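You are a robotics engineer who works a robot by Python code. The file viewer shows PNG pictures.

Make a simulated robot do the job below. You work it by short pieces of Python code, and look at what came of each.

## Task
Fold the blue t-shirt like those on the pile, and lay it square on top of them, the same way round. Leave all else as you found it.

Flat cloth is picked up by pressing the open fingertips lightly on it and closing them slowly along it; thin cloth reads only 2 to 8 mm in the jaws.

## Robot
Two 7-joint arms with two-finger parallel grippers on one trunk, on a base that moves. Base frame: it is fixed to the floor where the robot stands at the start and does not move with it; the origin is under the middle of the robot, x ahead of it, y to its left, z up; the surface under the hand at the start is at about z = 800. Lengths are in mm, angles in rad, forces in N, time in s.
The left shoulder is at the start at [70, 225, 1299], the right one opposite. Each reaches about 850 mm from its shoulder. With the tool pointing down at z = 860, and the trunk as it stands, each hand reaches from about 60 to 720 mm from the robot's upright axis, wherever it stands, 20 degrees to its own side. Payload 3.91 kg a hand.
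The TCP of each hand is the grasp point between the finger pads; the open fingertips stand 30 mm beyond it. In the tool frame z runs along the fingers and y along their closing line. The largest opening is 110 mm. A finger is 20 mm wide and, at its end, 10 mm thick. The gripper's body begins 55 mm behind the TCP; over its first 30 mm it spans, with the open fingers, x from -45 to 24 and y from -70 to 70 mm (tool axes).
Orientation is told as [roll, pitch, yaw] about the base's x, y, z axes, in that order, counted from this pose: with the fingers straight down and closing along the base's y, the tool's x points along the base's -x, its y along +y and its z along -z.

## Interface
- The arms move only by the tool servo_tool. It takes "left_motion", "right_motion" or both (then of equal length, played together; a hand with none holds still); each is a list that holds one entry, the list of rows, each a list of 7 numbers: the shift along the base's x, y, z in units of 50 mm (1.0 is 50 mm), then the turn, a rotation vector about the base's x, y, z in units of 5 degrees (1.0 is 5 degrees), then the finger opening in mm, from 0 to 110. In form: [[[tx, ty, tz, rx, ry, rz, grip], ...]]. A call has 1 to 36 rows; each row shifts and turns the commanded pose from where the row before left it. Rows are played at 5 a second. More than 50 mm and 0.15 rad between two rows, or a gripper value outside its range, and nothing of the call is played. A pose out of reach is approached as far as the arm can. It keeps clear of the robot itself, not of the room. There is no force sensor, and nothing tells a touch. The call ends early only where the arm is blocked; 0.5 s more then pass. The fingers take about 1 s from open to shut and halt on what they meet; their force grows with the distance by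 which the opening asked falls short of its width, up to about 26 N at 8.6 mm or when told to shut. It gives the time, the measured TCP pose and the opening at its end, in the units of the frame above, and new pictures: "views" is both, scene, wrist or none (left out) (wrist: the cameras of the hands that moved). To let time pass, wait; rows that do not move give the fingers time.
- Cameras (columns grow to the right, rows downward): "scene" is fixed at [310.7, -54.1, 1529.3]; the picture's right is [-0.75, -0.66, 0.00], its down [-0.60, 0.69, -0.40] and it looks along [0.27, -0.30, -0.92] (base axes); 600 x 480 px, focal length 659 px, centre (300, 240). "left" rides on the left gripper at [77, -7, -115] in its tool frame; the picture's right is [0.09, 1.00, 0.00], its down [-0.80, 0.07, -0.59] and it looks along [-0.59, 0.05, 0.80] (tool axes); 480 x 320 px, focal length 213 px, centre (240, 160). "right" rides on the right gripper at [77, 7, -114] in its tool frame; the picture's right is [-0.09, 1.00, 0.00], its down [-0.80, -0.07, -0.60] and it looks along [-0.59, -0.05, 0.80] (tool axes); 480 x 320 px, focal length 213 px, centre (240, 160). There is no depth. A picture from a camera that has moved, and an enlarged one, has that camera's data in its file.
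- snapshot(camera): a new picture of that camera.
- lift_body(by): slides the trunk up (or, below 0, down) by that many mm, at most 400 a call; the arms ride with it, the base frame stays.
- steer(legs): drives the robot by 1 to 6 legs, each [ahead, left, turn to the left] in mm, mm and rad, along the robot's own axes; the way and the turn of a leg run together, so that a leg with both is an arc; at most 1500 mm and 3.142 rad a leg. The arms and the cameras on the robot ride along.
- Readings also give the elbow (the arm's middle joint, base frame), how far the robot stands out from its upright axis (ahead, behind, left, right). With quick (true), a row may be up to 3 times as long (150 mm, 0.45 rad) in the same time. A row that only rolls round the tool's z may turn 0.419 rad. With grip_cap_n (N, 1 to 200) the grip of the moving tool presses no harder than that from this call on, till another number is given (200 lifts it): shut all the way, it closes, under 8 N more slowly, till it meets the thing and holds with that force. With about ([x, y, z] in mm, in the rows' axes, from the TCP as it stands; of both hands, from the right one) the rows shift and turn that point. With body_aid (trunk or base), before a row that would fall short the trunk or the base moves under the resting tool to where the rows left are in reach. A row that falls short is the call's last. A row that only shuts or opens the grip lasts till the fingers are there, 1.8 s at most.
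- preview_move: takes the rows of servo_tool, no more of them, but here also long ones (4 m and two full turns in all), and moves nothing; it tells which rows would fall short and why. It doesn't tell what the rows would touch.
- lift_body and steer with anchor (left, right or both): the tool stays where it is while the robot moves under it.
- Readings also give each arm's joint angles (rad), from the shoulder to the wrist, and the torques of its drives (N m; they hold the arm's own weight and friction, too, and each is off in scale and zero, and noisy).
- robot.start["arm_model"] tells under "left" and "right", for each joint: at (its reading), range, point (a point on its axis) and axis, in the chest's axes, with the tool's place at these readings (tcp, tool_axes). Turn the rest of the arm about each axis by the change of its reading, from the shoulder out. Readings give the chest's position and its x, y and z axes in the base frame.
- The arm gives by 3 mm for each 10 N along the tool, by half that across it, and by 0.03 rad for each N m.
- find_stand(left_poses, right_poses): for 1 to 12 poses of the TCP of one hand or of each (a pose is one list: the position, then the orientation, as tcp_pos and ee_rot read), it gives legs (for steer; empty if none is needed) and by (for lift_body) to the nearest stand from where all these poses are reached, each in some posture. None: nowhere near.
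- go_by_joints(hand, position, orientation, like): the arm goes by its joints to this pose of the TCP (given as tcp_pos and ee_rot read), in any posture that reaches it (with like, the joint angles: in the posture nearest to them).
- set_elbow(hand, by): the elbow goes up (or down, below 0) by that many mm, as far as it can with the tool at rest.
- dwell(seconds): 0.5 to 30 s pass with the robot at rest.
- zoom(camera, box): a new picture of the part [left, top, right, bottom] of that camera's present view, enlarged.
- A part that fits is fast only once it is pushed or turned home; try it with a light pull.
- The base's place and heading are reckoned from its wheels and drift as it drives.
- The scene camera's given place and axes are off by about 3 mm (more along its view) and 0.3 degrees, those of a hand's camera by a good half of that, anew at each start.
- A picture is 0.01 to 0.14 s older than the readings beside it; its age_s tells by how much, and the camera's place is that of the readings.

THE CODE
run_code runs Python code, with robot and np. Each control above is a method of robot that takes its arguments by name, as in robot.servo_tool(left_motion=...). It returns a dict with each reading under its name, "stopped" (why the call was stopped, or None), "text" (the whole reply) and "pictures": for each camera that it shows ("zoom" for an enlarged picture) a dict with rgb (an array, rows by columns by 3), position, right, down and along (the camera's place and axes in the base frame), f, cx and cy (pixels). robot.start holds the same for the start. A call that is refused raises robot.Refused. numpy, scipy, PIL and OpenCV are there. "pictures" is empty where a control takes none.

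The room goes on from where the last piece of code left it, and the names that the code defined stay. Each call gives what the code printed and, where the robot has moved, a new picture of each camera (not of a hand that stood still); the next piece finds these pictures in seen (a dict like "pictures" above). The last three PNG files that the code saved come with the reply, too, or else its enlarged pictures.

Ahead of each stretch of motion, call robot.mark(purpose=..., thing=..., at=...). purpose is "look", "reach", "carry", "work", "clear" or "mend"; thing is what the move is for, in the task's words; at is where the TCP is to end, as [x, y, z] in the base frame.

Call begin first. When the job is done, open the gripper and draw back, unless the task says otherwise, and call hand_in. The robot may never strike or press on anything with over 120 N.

Request:
begin()

```text
The code runs in /workdir/runs/start0.
time: 0.0
left_tcp_pos: [443.8, -14.7, 912.0]
left_ee_rot: [0.002, 0.0, 0.0]
left_grip_width: 110.2
left_joint angles: [0.227, -0.098, -0.62, 1.639, 0.173, -1.881, 0.461]
left_joint torques: [9.93, -6.41, 0.72, 8.16, -0.04, 0.07, -0.06]
left_elbow: [151.2, 184.8, 1013.7]
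right_tcp_pos: [374.5, -348.7, 967.6]
right_ee_rot: [0.002, 0.002, 0.001]
right_grip_width: 110.0
right_joint angles: [-0.696, 2.098, 0.229, 2.105, -0.918, 0.089, 2.382]
right_joint torques: [10.2, 6.29, 4.83, -3.22, -0.09, -0.12, -0.17]
right_elbow: [182.5, -484.4, 1404.9]
trunk travel left (down, up): [-794.0, 146.0]
robot x, y, heading: [-2.2, 1.0, 0.001]
stands out: [493.0, 265.0, 283.0, 565.0]
chest position: [5.1, -3.7, 1297.9]
chest axes: [[1.0, 0.0, -0.0032], [0.0, 1.0, 0.0019], [0.0032, -0.0019, 1.0]]
at 0 s; pictures: scene, right, left
```

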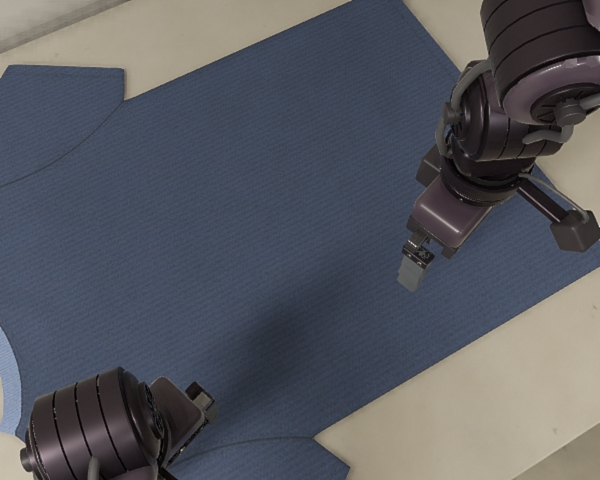

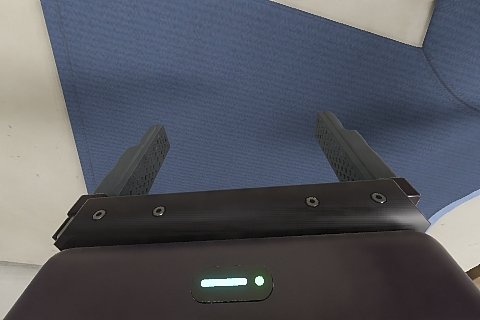

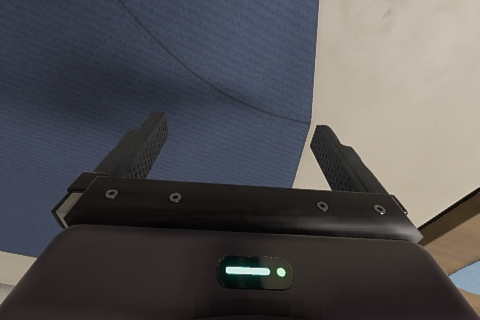

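```python
import numpy as np, cv2
from PIL import Image
print(robot.start.keys())
for k,v in robot.start.items():
    if k not in('pictures',): print(k, v)
for k,p in robot.start['pictures'].items():
    print(k,{a:(b if a!='rgb' else b.shape) for a,b in p.items()})
    Image.fromarray(p['rgb']).resize((p['rgb'].shape[1]*2,p['rgb'].shape[0]*2),Image.LANCZOS).save(f's_{k}.png')
print([m for m in dir(robot) if not m.startswith('_')])
```

```text
dict_keys(['stopped', 'text', 'time', 'left_tcp_pos', 'left_ee_rot', 'left_grip_width', 'left_joint angles', 'left_joint torques', 'left_elbow', 'right_tcp_pos', 'right_ee_rot', 'right_grip_width', 'right_joint angles', 'right_joint torques', 'right_elbow', 'trunk travel left (down, up)', 'robot x, y, heading', 'stands out', 'chest position', 'chest axes', 'pictures', 'arm_model'])
stopped None
text time: 0.0
left_tcp_pos: [443.8, -14.7, 912.0]
left_ee_rot: [0.002, 0.0, 0.0]
left_grip_width: 110.2
left_joint angles: [0.227, -0.098, -0.62, 1.639, 0.173, -1.881, 0.461]
left_joint torques: [9.93, -6.41, 0.72, 8.16, -0.04, 0.07, -0.06]
left_elbow: [151.2, 184.8, 1013.7]
right_tcp_pos: [374.5, -348.7, 967.6]
right_ee_rot: [0.002, 0.002, 0.001]
right_grip_width: 110.0
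right_joint angles: [-0.696, 2.098, 0.229, 2.105, -0.918, 0.089, 2.382]
right_joint torques: [10.2, 6.29, 4.83, -3.22, -0.09, -0.12, -0.17]
right_elbow: [182.5, -484.4, 1404.9]
trunk travel left (down, up): [-794.0, 146.0]
robot x, y, heading: [-2.2, 1.0, 0.001]
stands out: [493.0, 265.0, 283.0, 565.0]
chest position: [5.1, -3.7, 1297.9]
chest axes: [[1.0, 0.0, -0.0032], [0.0, 1.0, 0.0019], [0.0032, -0.0019, 1.0]]
time 0.0
left_tcp_pos [443.8, -14.7, 912.0]
left_ee_rot [0.002, 0.0, 0.0]
left_grip_width 110.2
left_joint angles [0.227, -0.098, -0.62, 1.639, 0.173, -1.881, 0.461]
left_joint torques [9.93, -6.41, 0.72, 8.16, -0.04, 0.07, -0.06]
left_elbow [151.2, 184.8, 1013.7]
right_tcp_pos [374.5, -348.7, 967.6]
right_ee_rot [0.002, 0.002, 0.001]
right_grip_width 110.0
right_joint angles [-0.696, 2.098, 0.229, 2.105, -0.918, 0.089, 2.382]
right_joint torques [10.2, 6.29, 4.83, -3.22, -0.09, -0.12, -0.17]
right_elbow [182.5, -484.4, 1404.9]
trunk travel left (down, up) [-794.0, 146.0]
robot x, y, heading [-2.2, 1.0, 0.001]
stands out [493.0, 265.0, 283.0, 565.0]
chest position [5.1, -3.7, 1297.9]
chest axes [[1.0, 0.0, -0.0032], [0.0, 1.0, 0.0019], [0.0032, -0.0019, 1.0]]
arm_model {'left': {'at': [0.22724, -0.09826, -0.61994, 1.63869, 0.17209, -1.88199, 0.46059], 'range': [[-1.15192, 2.96706], [-0.40143, 2.56563], [-2.56563, 2.56563], [0.03491, 2.51327], [-1.46608, 1.46608], [-2.00713, 2.00713], [-3.00197, 3.00197]], 'point': [[65.8, 157.4, 0.1], [65.8, 227.4, 0.0], [86.3, 218.4, -87.2], [149.6, 185.9, -285.8], [372.4, 20.8, -217.1], [436.2, -10.9, -193.7], [436.5, -11.0, -248.7]], 'axis': [[0.0, -1.0, 0.0019], [0.9735, 0.0004, 0.2285], [-0.2274, 0.0999, 0.9687], [-0.5838, -0.8101, -0.0535], [-0.2797, 0.1389, 0.95], [-0.4446, -0.8957, 0.0], [-0.0057, 0.0029, 1.0]], 'slides':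 [False, False, False, False, False, False, False], 'tcp': [437.3, -11.4, -383.7], 'tool_axes': [[-1.0, 0.0002, -0.0057], [0.0002, 1.0, -0.0029], [0.0057, -0.0029, -1.0]]}, 'right': {'at': [-0.69639, 2.09771, 0.22951, 2.10504, -0.91769, 0.08884, 2.38203], 'range': [[-1.15192, 2.96706], [-0.40143, 2.56563], [-2.56563, 2.56563], [0.03491, 2.51327], [-1.46608, 1.46608], [-2.00713, 2.00713], [-3.00197, 3.00197]], 'point': [[65.8, -152.6, 0.7], [65.8, -222.6, 0.8], [94.7, -300.3, 35.8], [179.7, -479.4, 107.9], [362.1, -339.9, -62.1], [367.3, -344.7, -136.8], [367.6, -344.8, -191.8]], 'axis': [[0.0, -1.0, 0.0019], [-0.7692, 0.0012, 0.639], [0.3213, -0.8636, 0.3884], [0.3628, 0.4912, 0.7919], [0.7219, -0.6855, 0.0944], [0.6885, 0.7253, 0.002], [0.0056, -0.0025, -1.0]], 'slides': [False, False, False, False, False, False, False], 'tcp': [368.4, -345.2, -326.8], 'tool_axes': [[-1.0, -0.0002, -0.0056], [-0.0002, 1.0, -0.0025], [0.0056, -0.0025, -1.0]]}}
scene {'position': array([ 310.7,  -54.1, 1529.3]), 'right': array([-0.7515, -0.6598,  0.    ]), 'down': array([-0.6039,  0.6879, -0.4027]), 'along': array([ 0.2657, -0.3026, -0.9154]), 'f': 659.4, 'cx': 300.0, 'cy': 240.0, 'age_s': 0.102, 'rgb': (480, 600, 3)}
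right {'position': array([ 297.7, -341.9, 1082.1]), 'right': array([0.0879, 0.9961, 0.    ]), 'down': array([ 0.8007, -0.0706,  0.5948]), 'along': array([ 0.5925, -0.0523, -0.8039]), 'f': 212.7, 'cx': 240.0, 'cy': 160.0, 'age_s': 0.054, 'rgb': (320, 480, 3)}
left {'position': array([ 365.2,  -22.4, 1026.7]), 'right': array([-0.0875,  0.9961,  0.0011]), 'down': array([0.8008, 0.0697, 0.5948]), 'along': array([ 0.5925,  0.0529, -0.8038]), 'f': 212.7, 'cx': 240.0, 'cy': 160.0, 'age_s': 0.039, 'rgb': (320, 480, 3)}
['Refused', 'start']
at 0 s; pictures: s_scene.png, s_right.png, s_left.png
```

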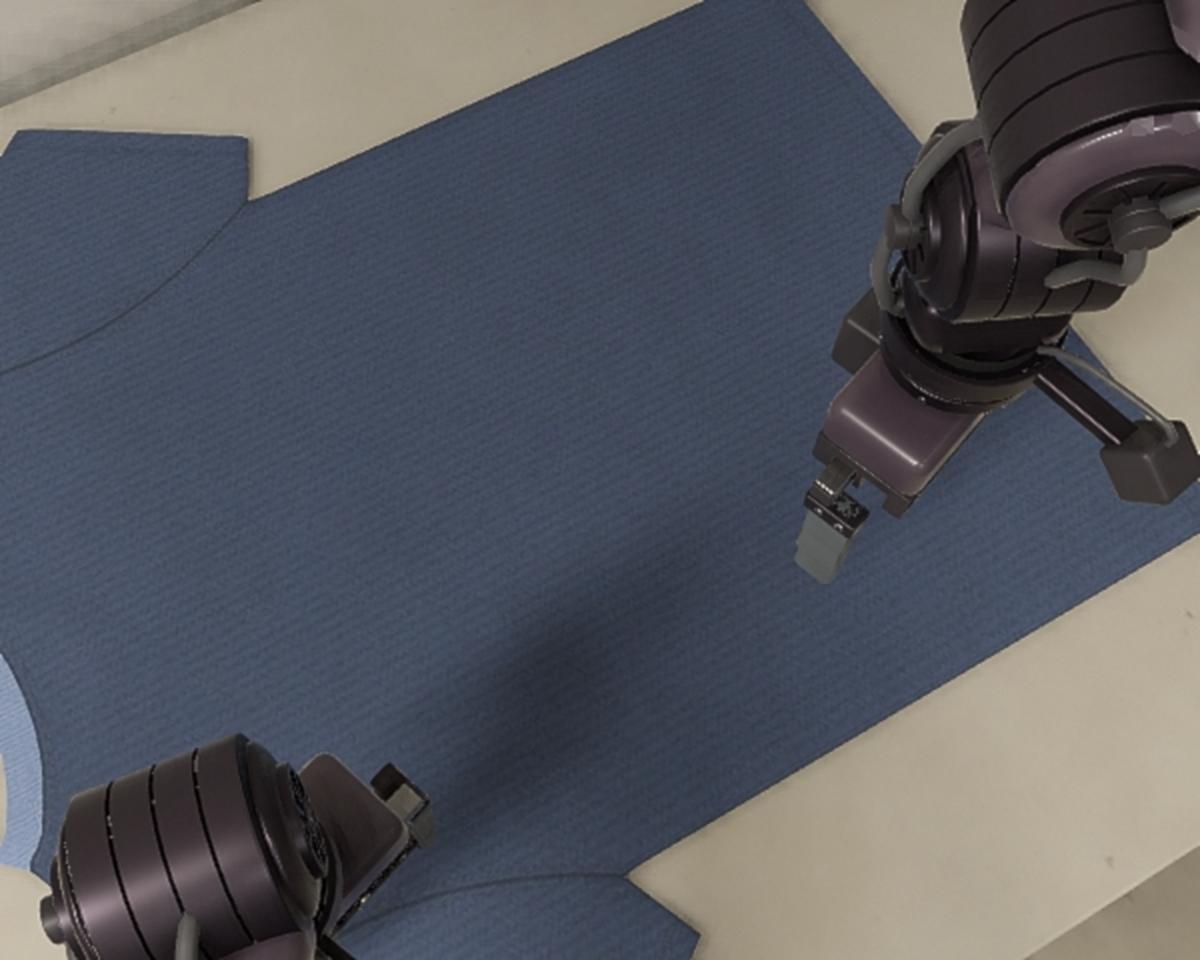

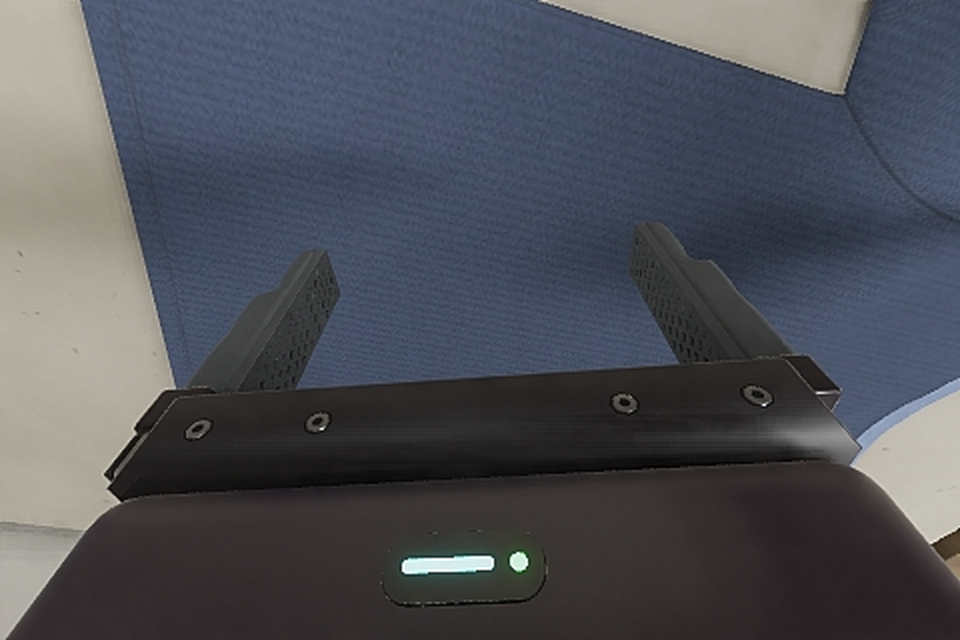

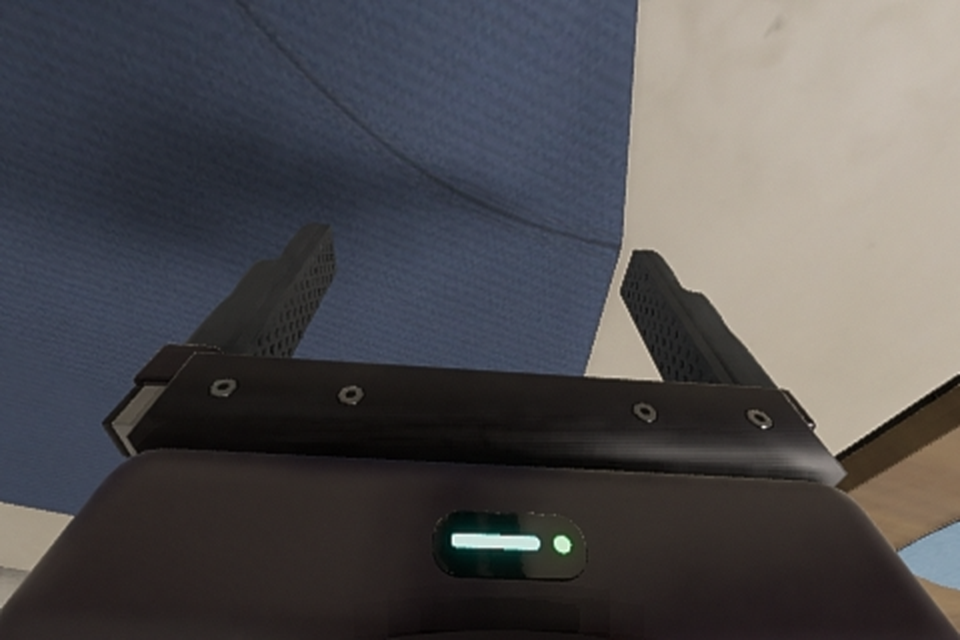

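```python
def proj(p,P):
    P=np.asarray(P,float); d=P-p['position']
    z=d@p['along']; return np.stack([p['cx']+p['f']*(d@p['right'])/z, p['cy']+p['f']*(d@p['down'])/z],-1), z
def ray(p,u,v):
    return p['along']+p['right']*(u-p['cx'])/p['f']+p['down']*(v-p['cy'])/p['f']
def bp(p,u,v,z=800):
    r=ray(p,u,v); return p['position']+r*(z-p['position'][2])/r[2]
def ortho(p,x0=0,x1=1100,y0=-900,y1=700,z=800,s=0.7,grid=100):
    W=int((y1-y0)*s);H=int((x1-x0)*s)
    ys=y1-(np.arange(W)+.5)/s; xs=x1-(np.arange(H)+.5)/s
    X,Y=np.meshgrid(xs,ys,indexing='ij')
    uv,d=proj(p,np.stack([X,Y,np.full_like(X,z)],-1))
    uv[d<=1]=-10
    im=cv2.remap(p['rgb'],(uv[...,0]-.5).astype('f4'),(uv[...,1]-.5).astype('f4'),cv2.INTER_LINEAR)
    im=np.ascontiguousarray(im)
    if grid:
        ov=im.copy()
        for x in range(int(np.ceil(x0/grid))*grid,int(x1)+1,grid):
            r=int((x1-x)*s); cv2.line(ov,(0,r),(W,r),(255,255,0),1); cv2.putText(im,str(x),(2,r-2),0,.4,(255,60,60),1);cv2.putText(ov,str(x),(2,r-2),0,.4,(255,60,60),1)
        for y in range(int(np.ceil(y0/grid))*grid,int(y1)+1,grid):
            c=int((y1-y)*s); cv2.line(ov,(c,0),(c,H),(255,255,0),1); cv2.putText(im,str(y),(c+2,12),0,.4,(255,60,60),1);cv2.putText(ov,str(y),(c+2,12),0,.4,(255,60,60),1)
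        im=cv2.addWeighted(im,.75,ov,.25,0)
    return im
P0=robot.start['pictures']
for k in P0: Image.fromarray(ortho(P0[k])).save(f'o_{k}.png')
```

```text
at 0 s; pictures: o_scene.png, o_right.png, o_left.png
```

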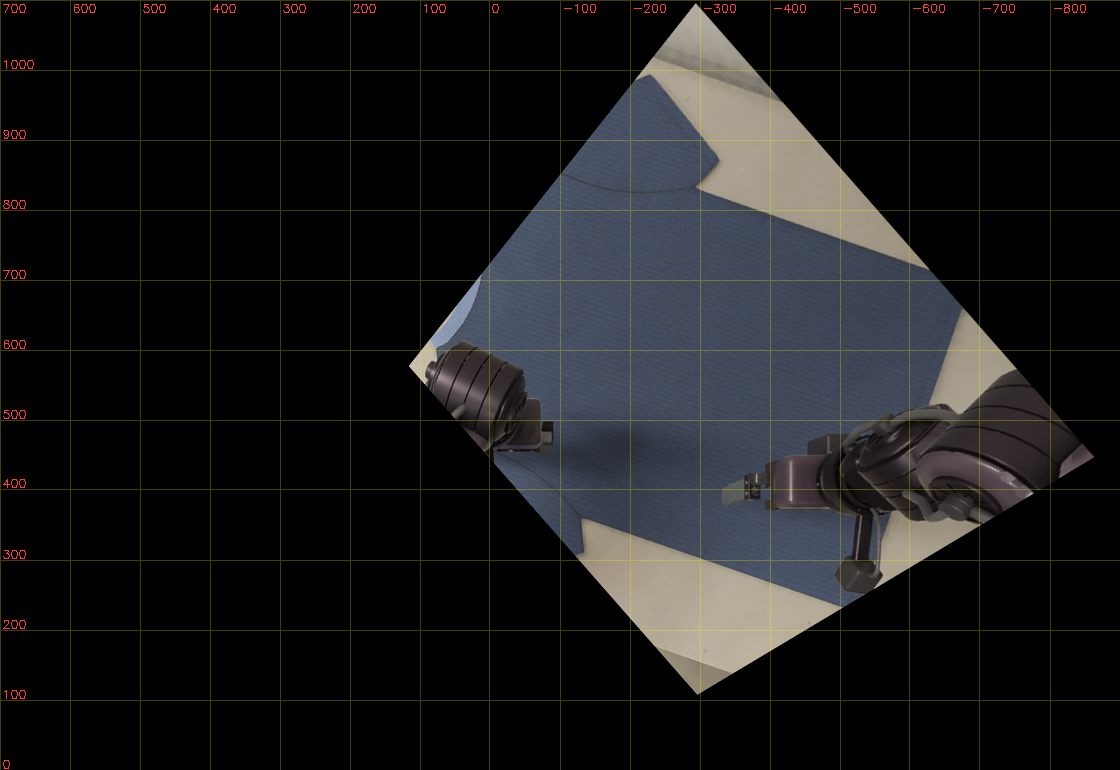

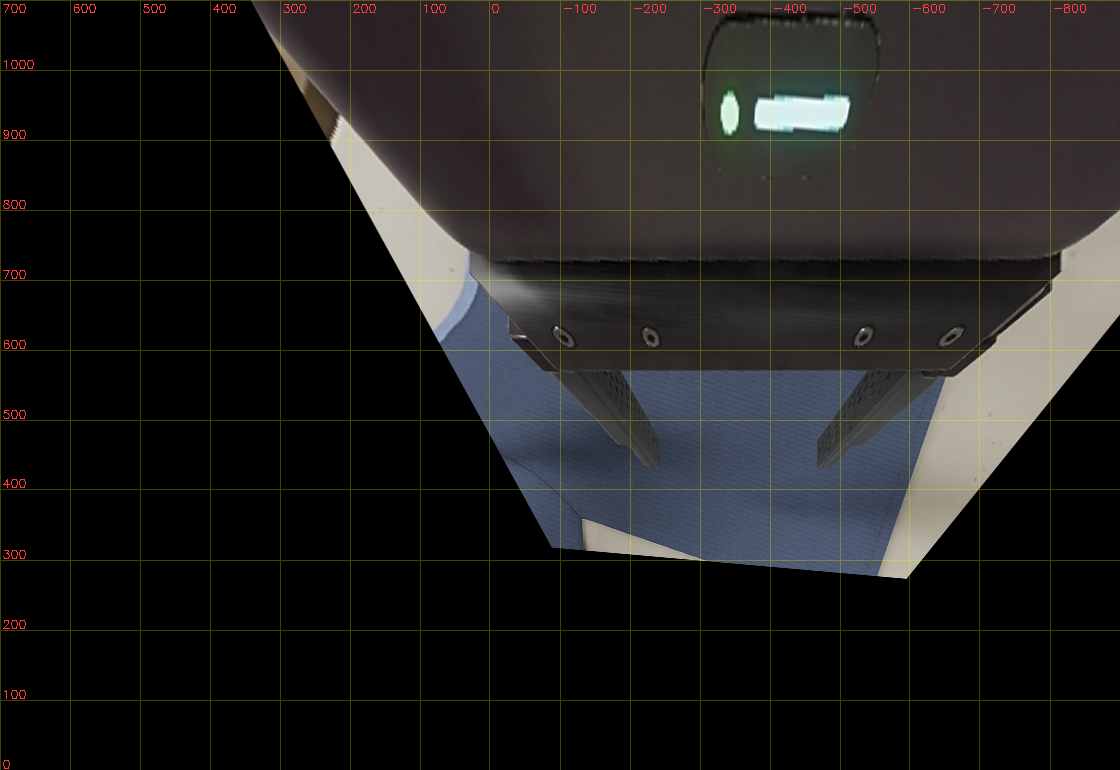

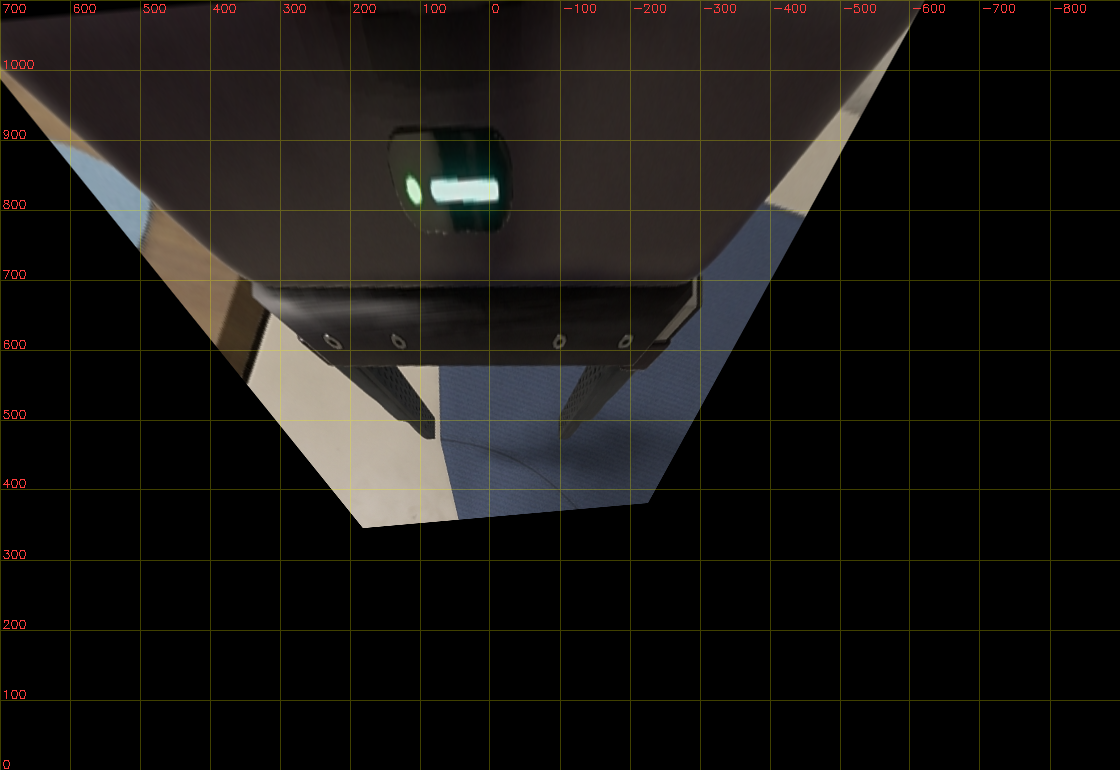

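```python
r=robot.zoom(camera='left',box=[390,170,480,320]); print({a:(b if a!='rgb' else b.shape) for a,b in r['pictures']['zoom'].items()})
Image.fromarray(r['pictures']['zoom']['rgb']).save('z1.png')
r=robot.zoom(camera='scene',box=[0,0,200,160]);Image.fromarray(r['pictures']['zoom']['rgb']).save('z2.png')
r=robot.zoom(camera='scene',box=[400,320,600,480]);Image.fromarray(r['pictures']['zoom']['rgb']).save('z3.png')
print(r['text'])
```

```text
{'position': array([ 365.2,  -22.4, 1026.7]), 'right': array([-0.0875,  0.9961,  0.0011]), 'down': array([0.8008, 0.0697, 0.5948]), 'along': array([ 0.5925,  0.0529, -0.8038]), 'f': 453.8, 'cx': -32.0, 'cy': -21.3, 'age_s': 0.039, 'rgb': (320, 480, 3)}
3.00 times; it has an f, cx and cy of its own
at 0 s; pictures: z1.png, z2.png, z3.png
```

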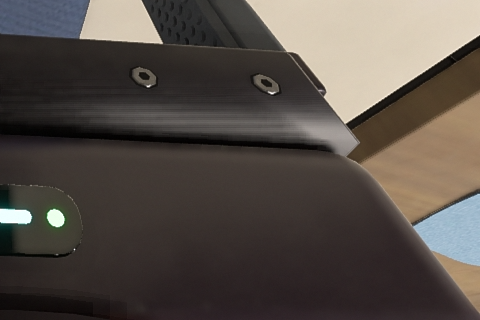

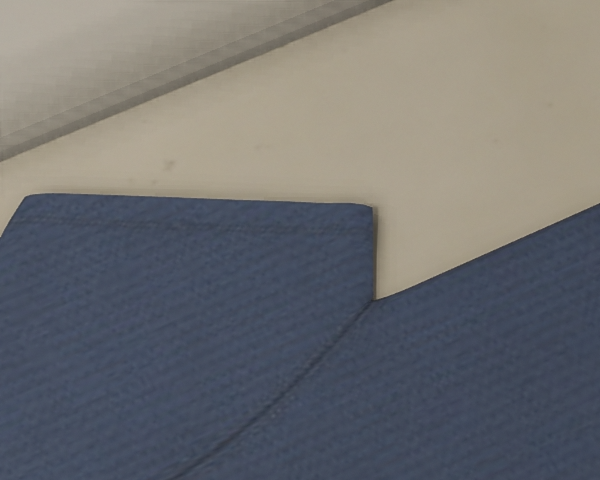

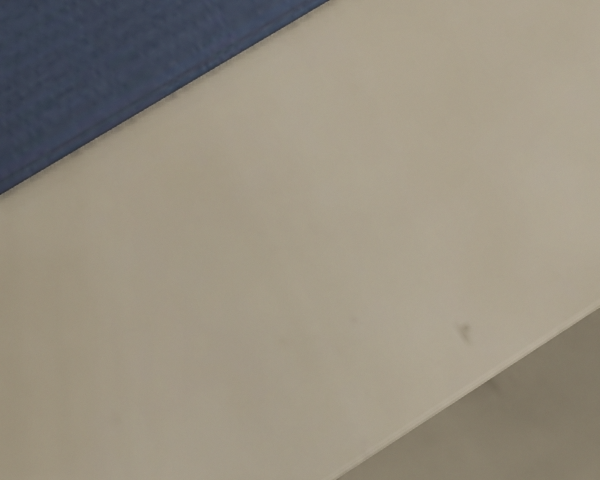

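```python
from scipy.spatial.transform import Rotation as Rot, Slerp
R0=np.diag([-1.,1,-1])
def Rof(rpy): return Rot.from_euler('xyz',rpy).as_matrix()@R0
def rpyof(R): return Rot.from_matrix(R@R0).as_euler('xyz')
S={'last':robot.start}
def cur(h):
    r=S['last']; return np.array(r[h+'_tcp_pos'],float),Rof(r[h+'_ee_rot'])
def rows_from(poses,grips):
    out=[]
    for (p0,Ra),(p1,Rb),g in zip(poses[:-1],poses[1:],grips):
        out.append([*((p1-p0)/50),*(Rot.from_matrix(Rb@Ra.T).as_rotvec()/np.radians(5)),float(g)])
    return [[float(x) for x in r] for r in out]
def seg(a,b,n,ease=True):
    sl=Slerp([0,1],Rot.from_matrix([a[1],b[1]]))
    ts=np.arange(1,n+1)/n
    if ease: ts=0.5*ts+0.5*(ts*ts*(3-2*ts))
    return [(a[0]+(np.array(b[0],float)-a[0])*t,sl(min(t,1)).as_matrix()) for t in ts]
def nsteps(a,b,v=38,w=0.11):
    return max(1,int(np.ceil(max(np.linalg.norm(np.array(b[0])-a[0])/v,Rot.from_matrix(b[1]@a[1].T).magnitude()/w))))
def show(r):
    for k in ['stopped','time','left_tcp_pos','left_ee_rot','left_grip_width','left_elbow','right_tcp_pos','right_ee_rot','right_grip_width','right_elbow','robot x, y, heading','chest position']:
        if k in r: print(k,r[k])
a=cur('left'); b=(np.array([440,210,1190.]),Rof([0,np.radians(-35),np.radians(42)]))
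n=nsteps(a,b); ps=[a]+seg(a,b,n); rows=rows_from(ps,[110]*n)
pv=robot.preview_move(left_motion=[rows]); print(pv['text'])
```

```text
left hand would fall short: row 4, 5, 6, 7, 8, 9, 10 (row 4: joint 6 at its end (1 is at the shoulder); short by 40.0 mm and 0.105 rad; another posture of the arm reaches the last pose; with body_aid the robot looks for a place from which the rows are in reach)
at 0 s; pictures: scene
```

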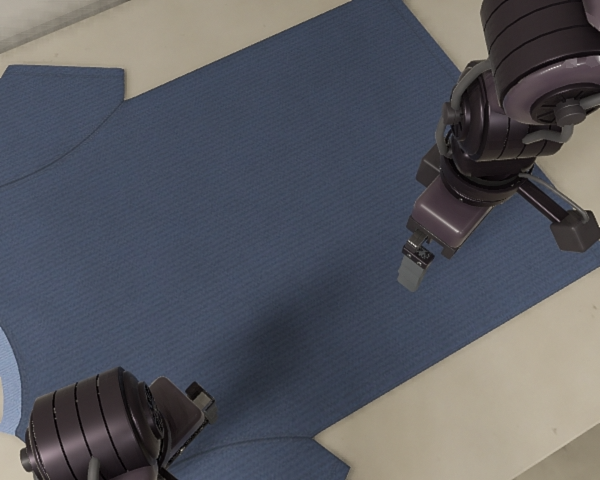

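```python
for pos,pit,yaw in [([440,210,1120],-40,42),([470,250,1150],-45,42),([480,230,1100],-40,42),([480,230,1180],-55,42)]:
    b=(np.array(pos,float),Rof([0,np.radians(pit),np.radians(yaw)]))
    n=nsteps(a,b); ps=[a]+seg(a,b,n); rows=rows_from(ps,[110]*n)
    pv=robot.preview_move(left_motion=[rows]); print(pos,pit,yaw,pv['text'])
print(pv.keys())
```

```text
[440, 210, 1120] -40 42 left hand would fall short: row 5, 6, 7, 8, 9, 10 (row 5: joint 6 at its end (1 is at the shoulder); short by 4.0 mm and 0.017 rad; another posture of the arm reaches the last pose; with body_aid the robot looks for a place from which the rows are in reach)
[470, 250, 1150] -45 42 left hand would fall short: row 6, 7, 8, 9, 10 (row 6: joint 6 at its end (1 is at the shoulder); short by 44.0 mm and 0.122 rad; another posture of the arm reaches the last pose; with body_aid the robot looks for a place from which the rows are in reach)
[480, 230, 1100] -40 42 every row is in reach
[480, 230, 1180] -55 42 left hand would fall short: row 6, 7, 8, 9, 10, 11 (row 6: joint 6 at its end (1 is at the shoulder); short by 27.0 mm and 0.087 rad; another posture of the arm reaches the last pose; with body_aid the robot looks for a place from which the rows are in reach)
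dict_keys(['stopped', 'text', 'left hand would fall short', 'pictures'])
at 0 s; pictures: scene
```

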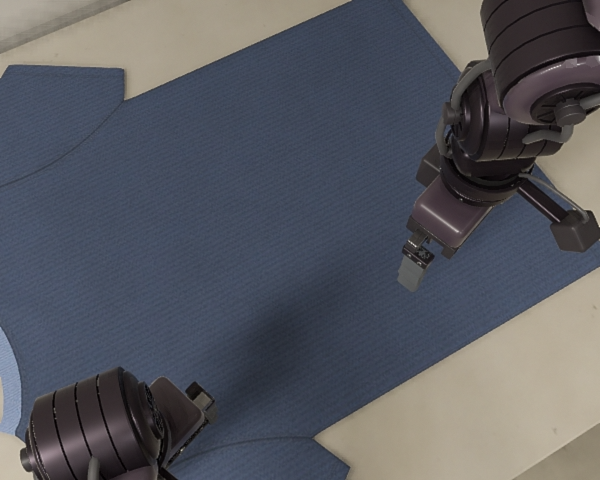

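```python
b=(np.array([480,230,1100.]),Rof([0,np.radians(-40),np.radians(42)]))
n=nsteps(a,b); ps=[a]+seg(a,b,n); rows=rows_from(ps,[110]*n)
robot.mark(purpose='look',thing='the pile',at=[480,230,1100])
r=robot.servo_tool(left_motion=[rows],views='both'); S['last']=r; show(r)
P1=r['pictures']; print(P1.keys())
```

```text
stopped None
time 3.1
left_tcp_pos [479.1, 226.2, 1094.6]
left_ee_rot [0.005, -0.684, 0.71]
left_grip_width 110.2
left_elbow [172.6, 377.9, 1061.1]
right_tcp_pos [374.4, -348.2, 967.6]
right_ee_rot [0.002, 0.002, 0.001]
right_grip_width 110.0
right_elbow [182.5, -484.4, 1404.9]
robot x, y, heading [-2.2, 1.0, 0.001]
chest position [3.7, -2.1, 1297.7]
dict_keys(['scene', 'left'])
at 3 s; pictures: scene, left
```

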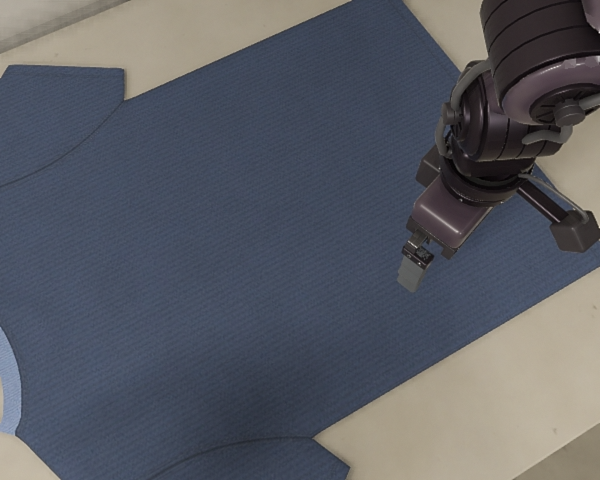

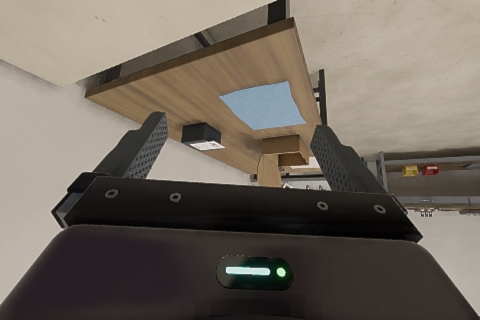

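```python
def zm(cam,box,name,flip=None):
    r=robot.zoom(camera=cam,box=box); p=r['pictures']['zoom']
    im=Image.fromarray(p['rgb'])
    if flip if flip is not None else cam!='scene': im=im.rotate(180)
    im.resize((im.width*2,im.height*2),Image.LANCZOS).save(name); return p
zm('left',[170,50,350,170],'z1.png'); zm('left',[300,110,480,230],'z2.png')
Image.fromarray(P1['left']['rgb']).rotate(180).resize((960,640),Image.LANCZOS).save('z3.png')
```

```text
at 3 s; pictures: z1.png, z2.png, z3.png
```

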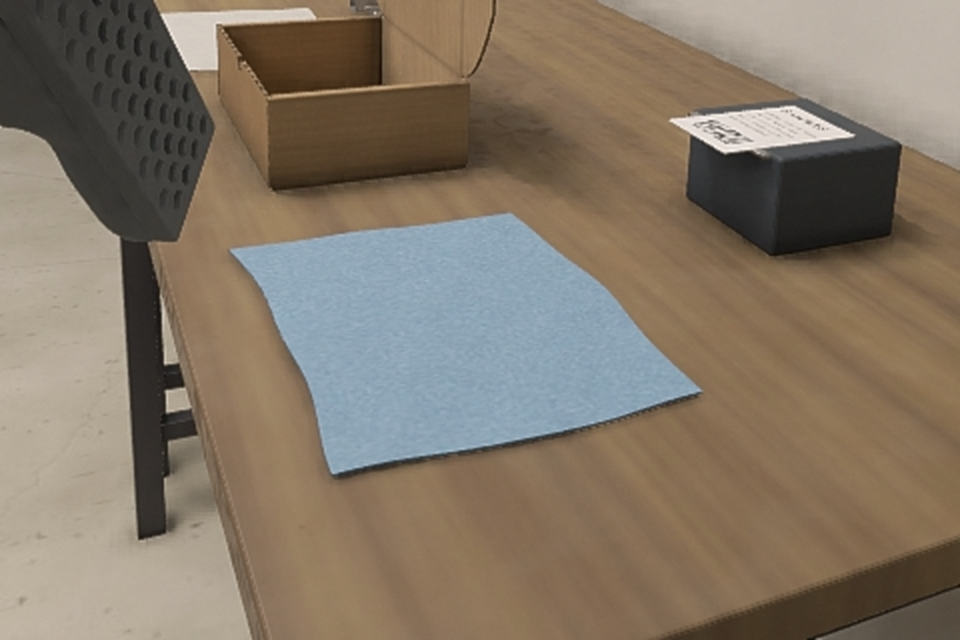

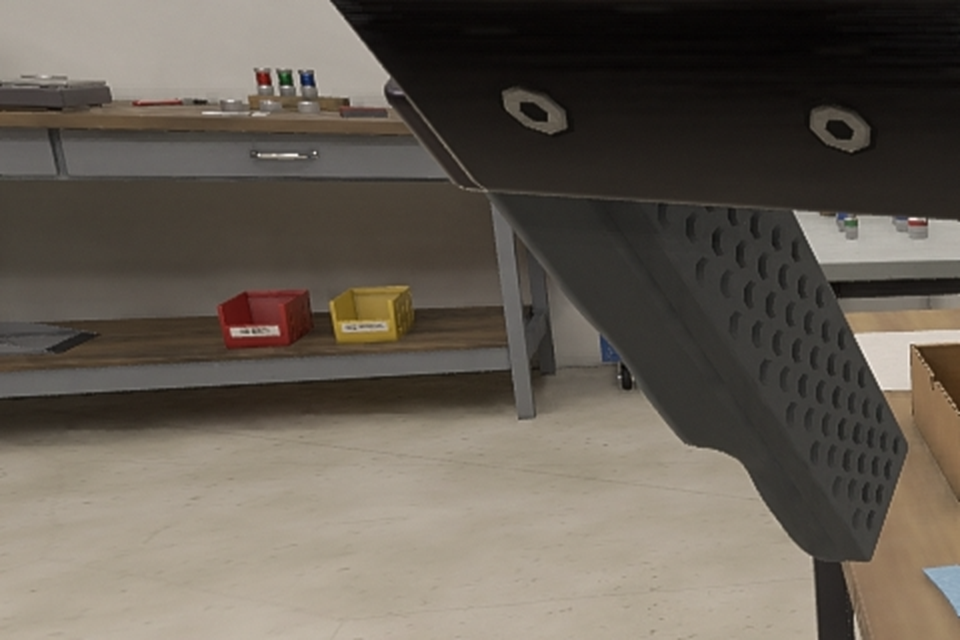

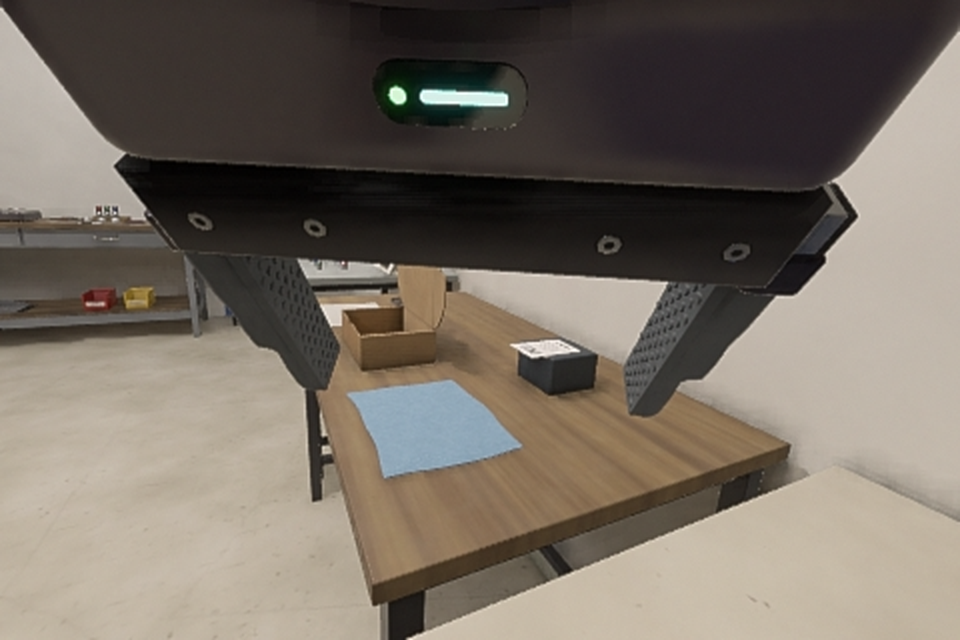

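```python
a=cur('right')
for pos,pit,yaw in [([340,-520,1100],-30,-95),([340,-520,1130],-25,-90),([380,-500,1100],-30,-85),([340,-560,1080],-35,-100)]:
    b=(np.array(pos,float),Rof([0,np.radians(pit),np.radians(yaw)]))
    n=nsteps(a,b); ps=[a]+seg(a,b,n); rows=rows_from(ps,[110]*n)
    pv=robot.preview_move(right_motion=[rows]); print(pos,pit,yaw,pv['text'])
zm('right',[0,170,150,320],'z1.png');zm('right',[0,0,150,170],'z2.png')
```

```text
[340, -520, 1100] -30 -95 right hand would fall short: row 9, 10, 11, 12, 13, 14, 15, 16 (row 9: joint 5, 7 at its end (1 is at the shoulder); short by 17.0 mm and 0.14 rad; the last pose is in reach with the trunk moved by 50.0 mm; with body_aid the robot looks for a place from which the rows are in reach)
[340, -520, 1130] -25 -90 right hand would fall short: row 9, 10, 11, 12, 13, 14, 15 (row 9: joint 5, 7 at its end (1 is at the shoulder); short by 15.0 mm and 0.105 rad; another posture of the arm reaches the last pose; with body_aid the robot looks for a place from which the rows are in reach)
[380, -500, 1100] -30 -85 right hand would fall short: row 9, 10, 11, 12, 13, 14, 15 (row 9: joint 5, 7 at its end (1 is at the shoulder); short by 15.0 mm and 0.122 rad; another posture of the arm reaches the last pose; with body_aid the robot looks for a place from which the rows are in reach)
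[340, -560, 1080] -35 -100 right hand would fall short: row 9, 10, 11, 12, 13, 14, 15, 16, 17 (row 9: joint 5, 7 at its end (1 is at the shoulder); short by 9.0 mm and 0.07 rad; another posture of the arm reaches the last pose; with body_aid the robot looks for a place from which the rows are in reach)
at 3 s; pictures: scene, z1.png, z2.png
```

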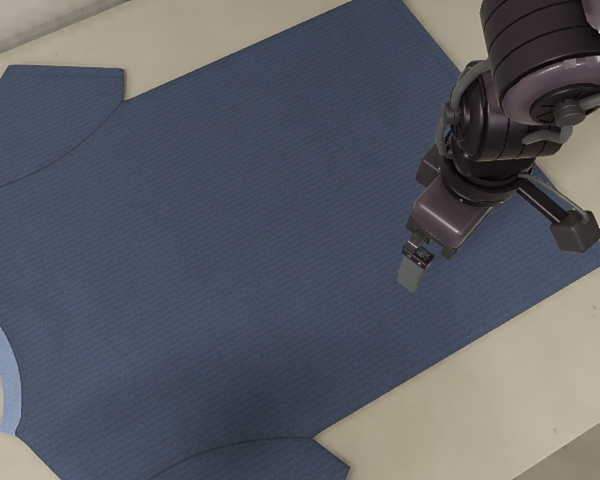

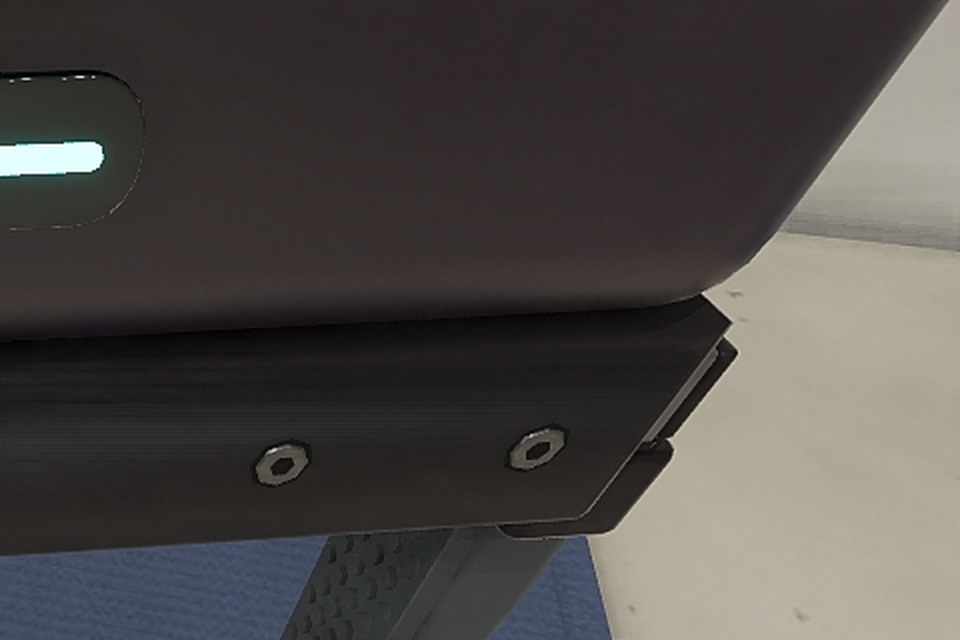

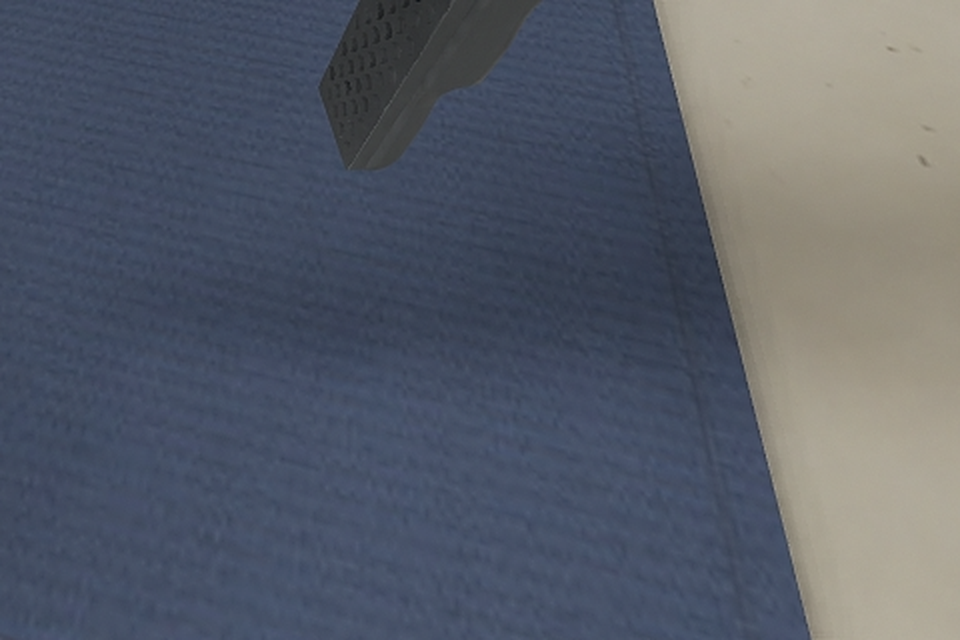

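```python
a=cur('right')
for pos,rol,pit,yaw in [([380,-500,1080],-35,-10,-40),([380,-520,1100],-40,-15,-35),([380,-480,1060],-30,-10,-45),([400,-520,1100],-45,-10,-30),([400,-560,1080],-45,-10,-20)]:
    b=(np.array(pos,float),Rof(np.radians([rol,pit,yaw])))
    n=nsteps(a,b); ps=[a]+seg(a,b,n); rows=rows_from(ps,[110]*n)
    pv=robot.preview_move(right_motion=[rows]); print(pos,rol,pit,yaw,pv['text'])
```

```text
[380, -500, 1080] -35 -10 -40 every row is in reach
[380, -520, 1100] -40 -15 -35 every row is in reach
[380, -480, 1060] -30 -10 -45 every row is in reach
[400, -520, 1100] -45 -10 -30 every row is in reach
[400, -560, 1080] -45 -10 -20 every row is in reach
at 3 s; pictures: scene
```

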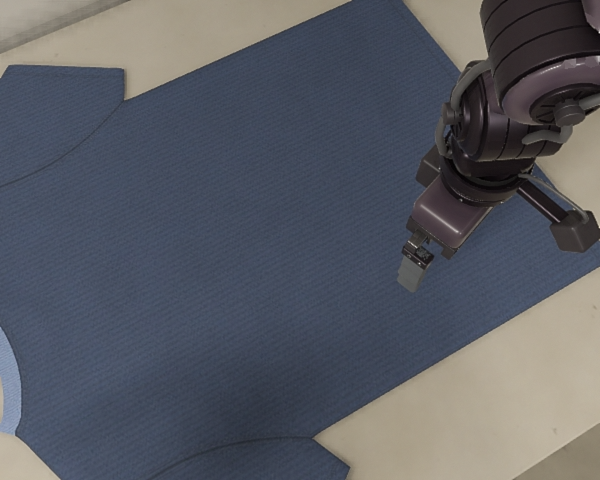

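```python
b=(np.array([380,-520,1100.]),Rof(np.radians([-35,-10,-40])))
n=nsteps(a,b); ps=[a]+seg(a,b,n); rows=rows_from(ps,[110]*n)
robot.mark(purpose='look',thing='the pile',at=[380,-520,1100])
r=robot.servo_tool(right_motion=[rows],views='both'); S['last']=r; show(r)
P2=r['pictures']
Image.fromarray(P2['right']['rgb']).rotate(180).resize((960,640),Image.LANCZOS).save('z3.png')
Image.fromarray(ortho(P2['right'],x0=-300,x1=1000,y0=-1800,y1=-200)).save('o1.png')
```

```text
stopped None
time 6.1
left_tcp_pos [479.1, 226.1, 1094.5]
left_ee_rot [0.005, -0.684, 0.71]
left_grip_width 110.2
left_elbow [177.3, 378.9, 1059.4]
right_tcp_pos [378.1, -521.0, 1100.0]
right_ee_rot [-0.615, -0.172, -0.699]
right_grip_width 110.0
right_elbow [210.5, -419.5, 1477.1]
robot x, y, heading [-2.2, 1.0, 0.001]
chest position [4.5, -1.8, 1297.7]
at 6 s; pictures: scene, right, z3.png, o1.png
```

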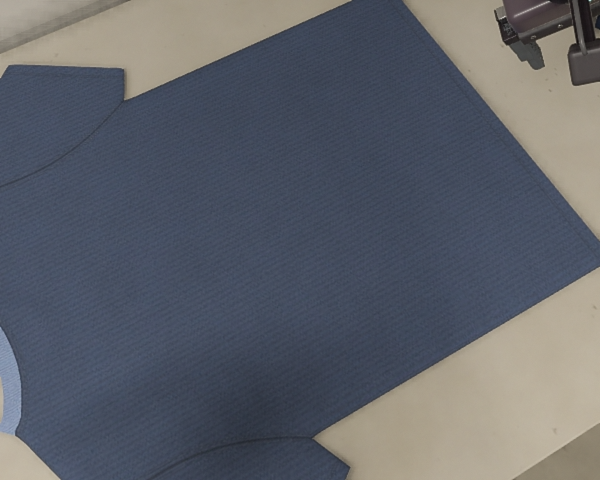

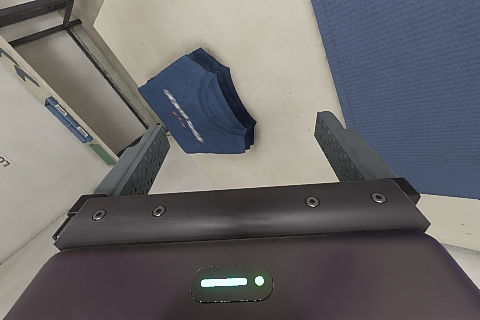

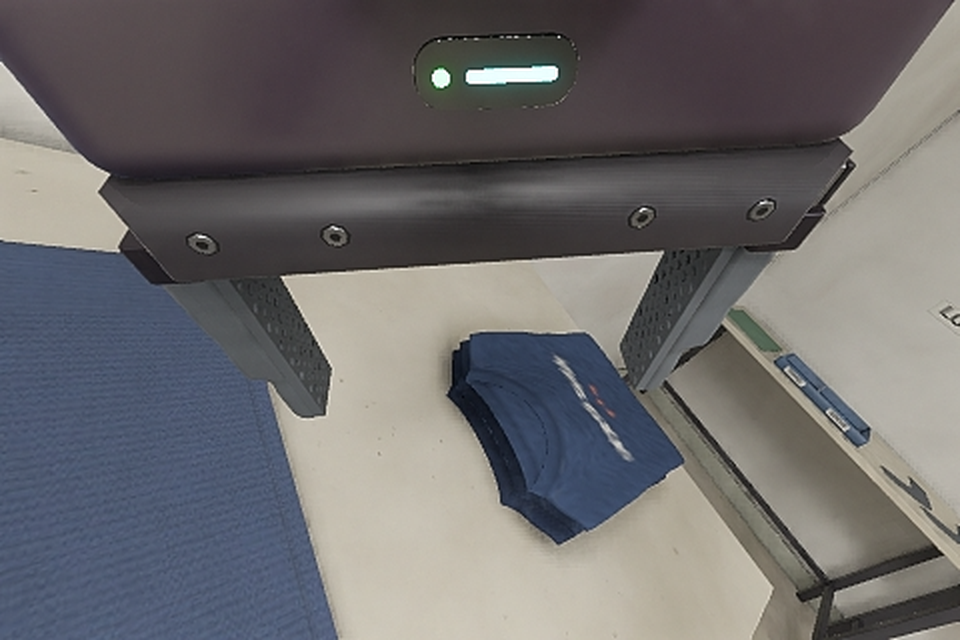

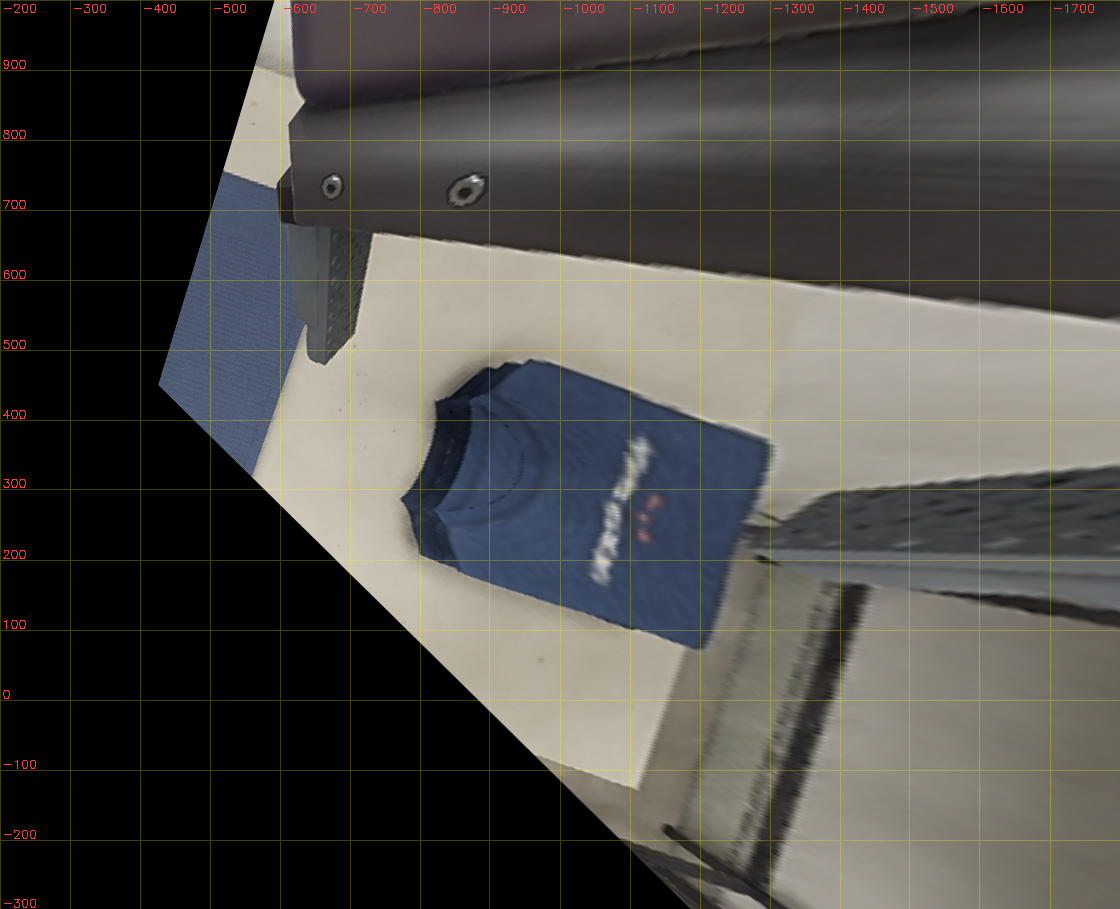

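```python
Z1=zm('right',[110,40,290,160],'z1.png')
Z2=zm('right',[185,35,275,95],'z2.png')
Z3=zm('right',[200,95,290,155],'z3.png')
Z4=zm('right',[125,55,215,115],'z4.png')
Z5=zm('right',[140,100,230,160],'z5.png')
Image.open('z1.png').save('z1.png');Image.open('z2.png').save('z2.png');Image.open('z3.png').save('z3.png')
```

```text
at 6 s; pictures: z1.png, z2.png, z3.png
```

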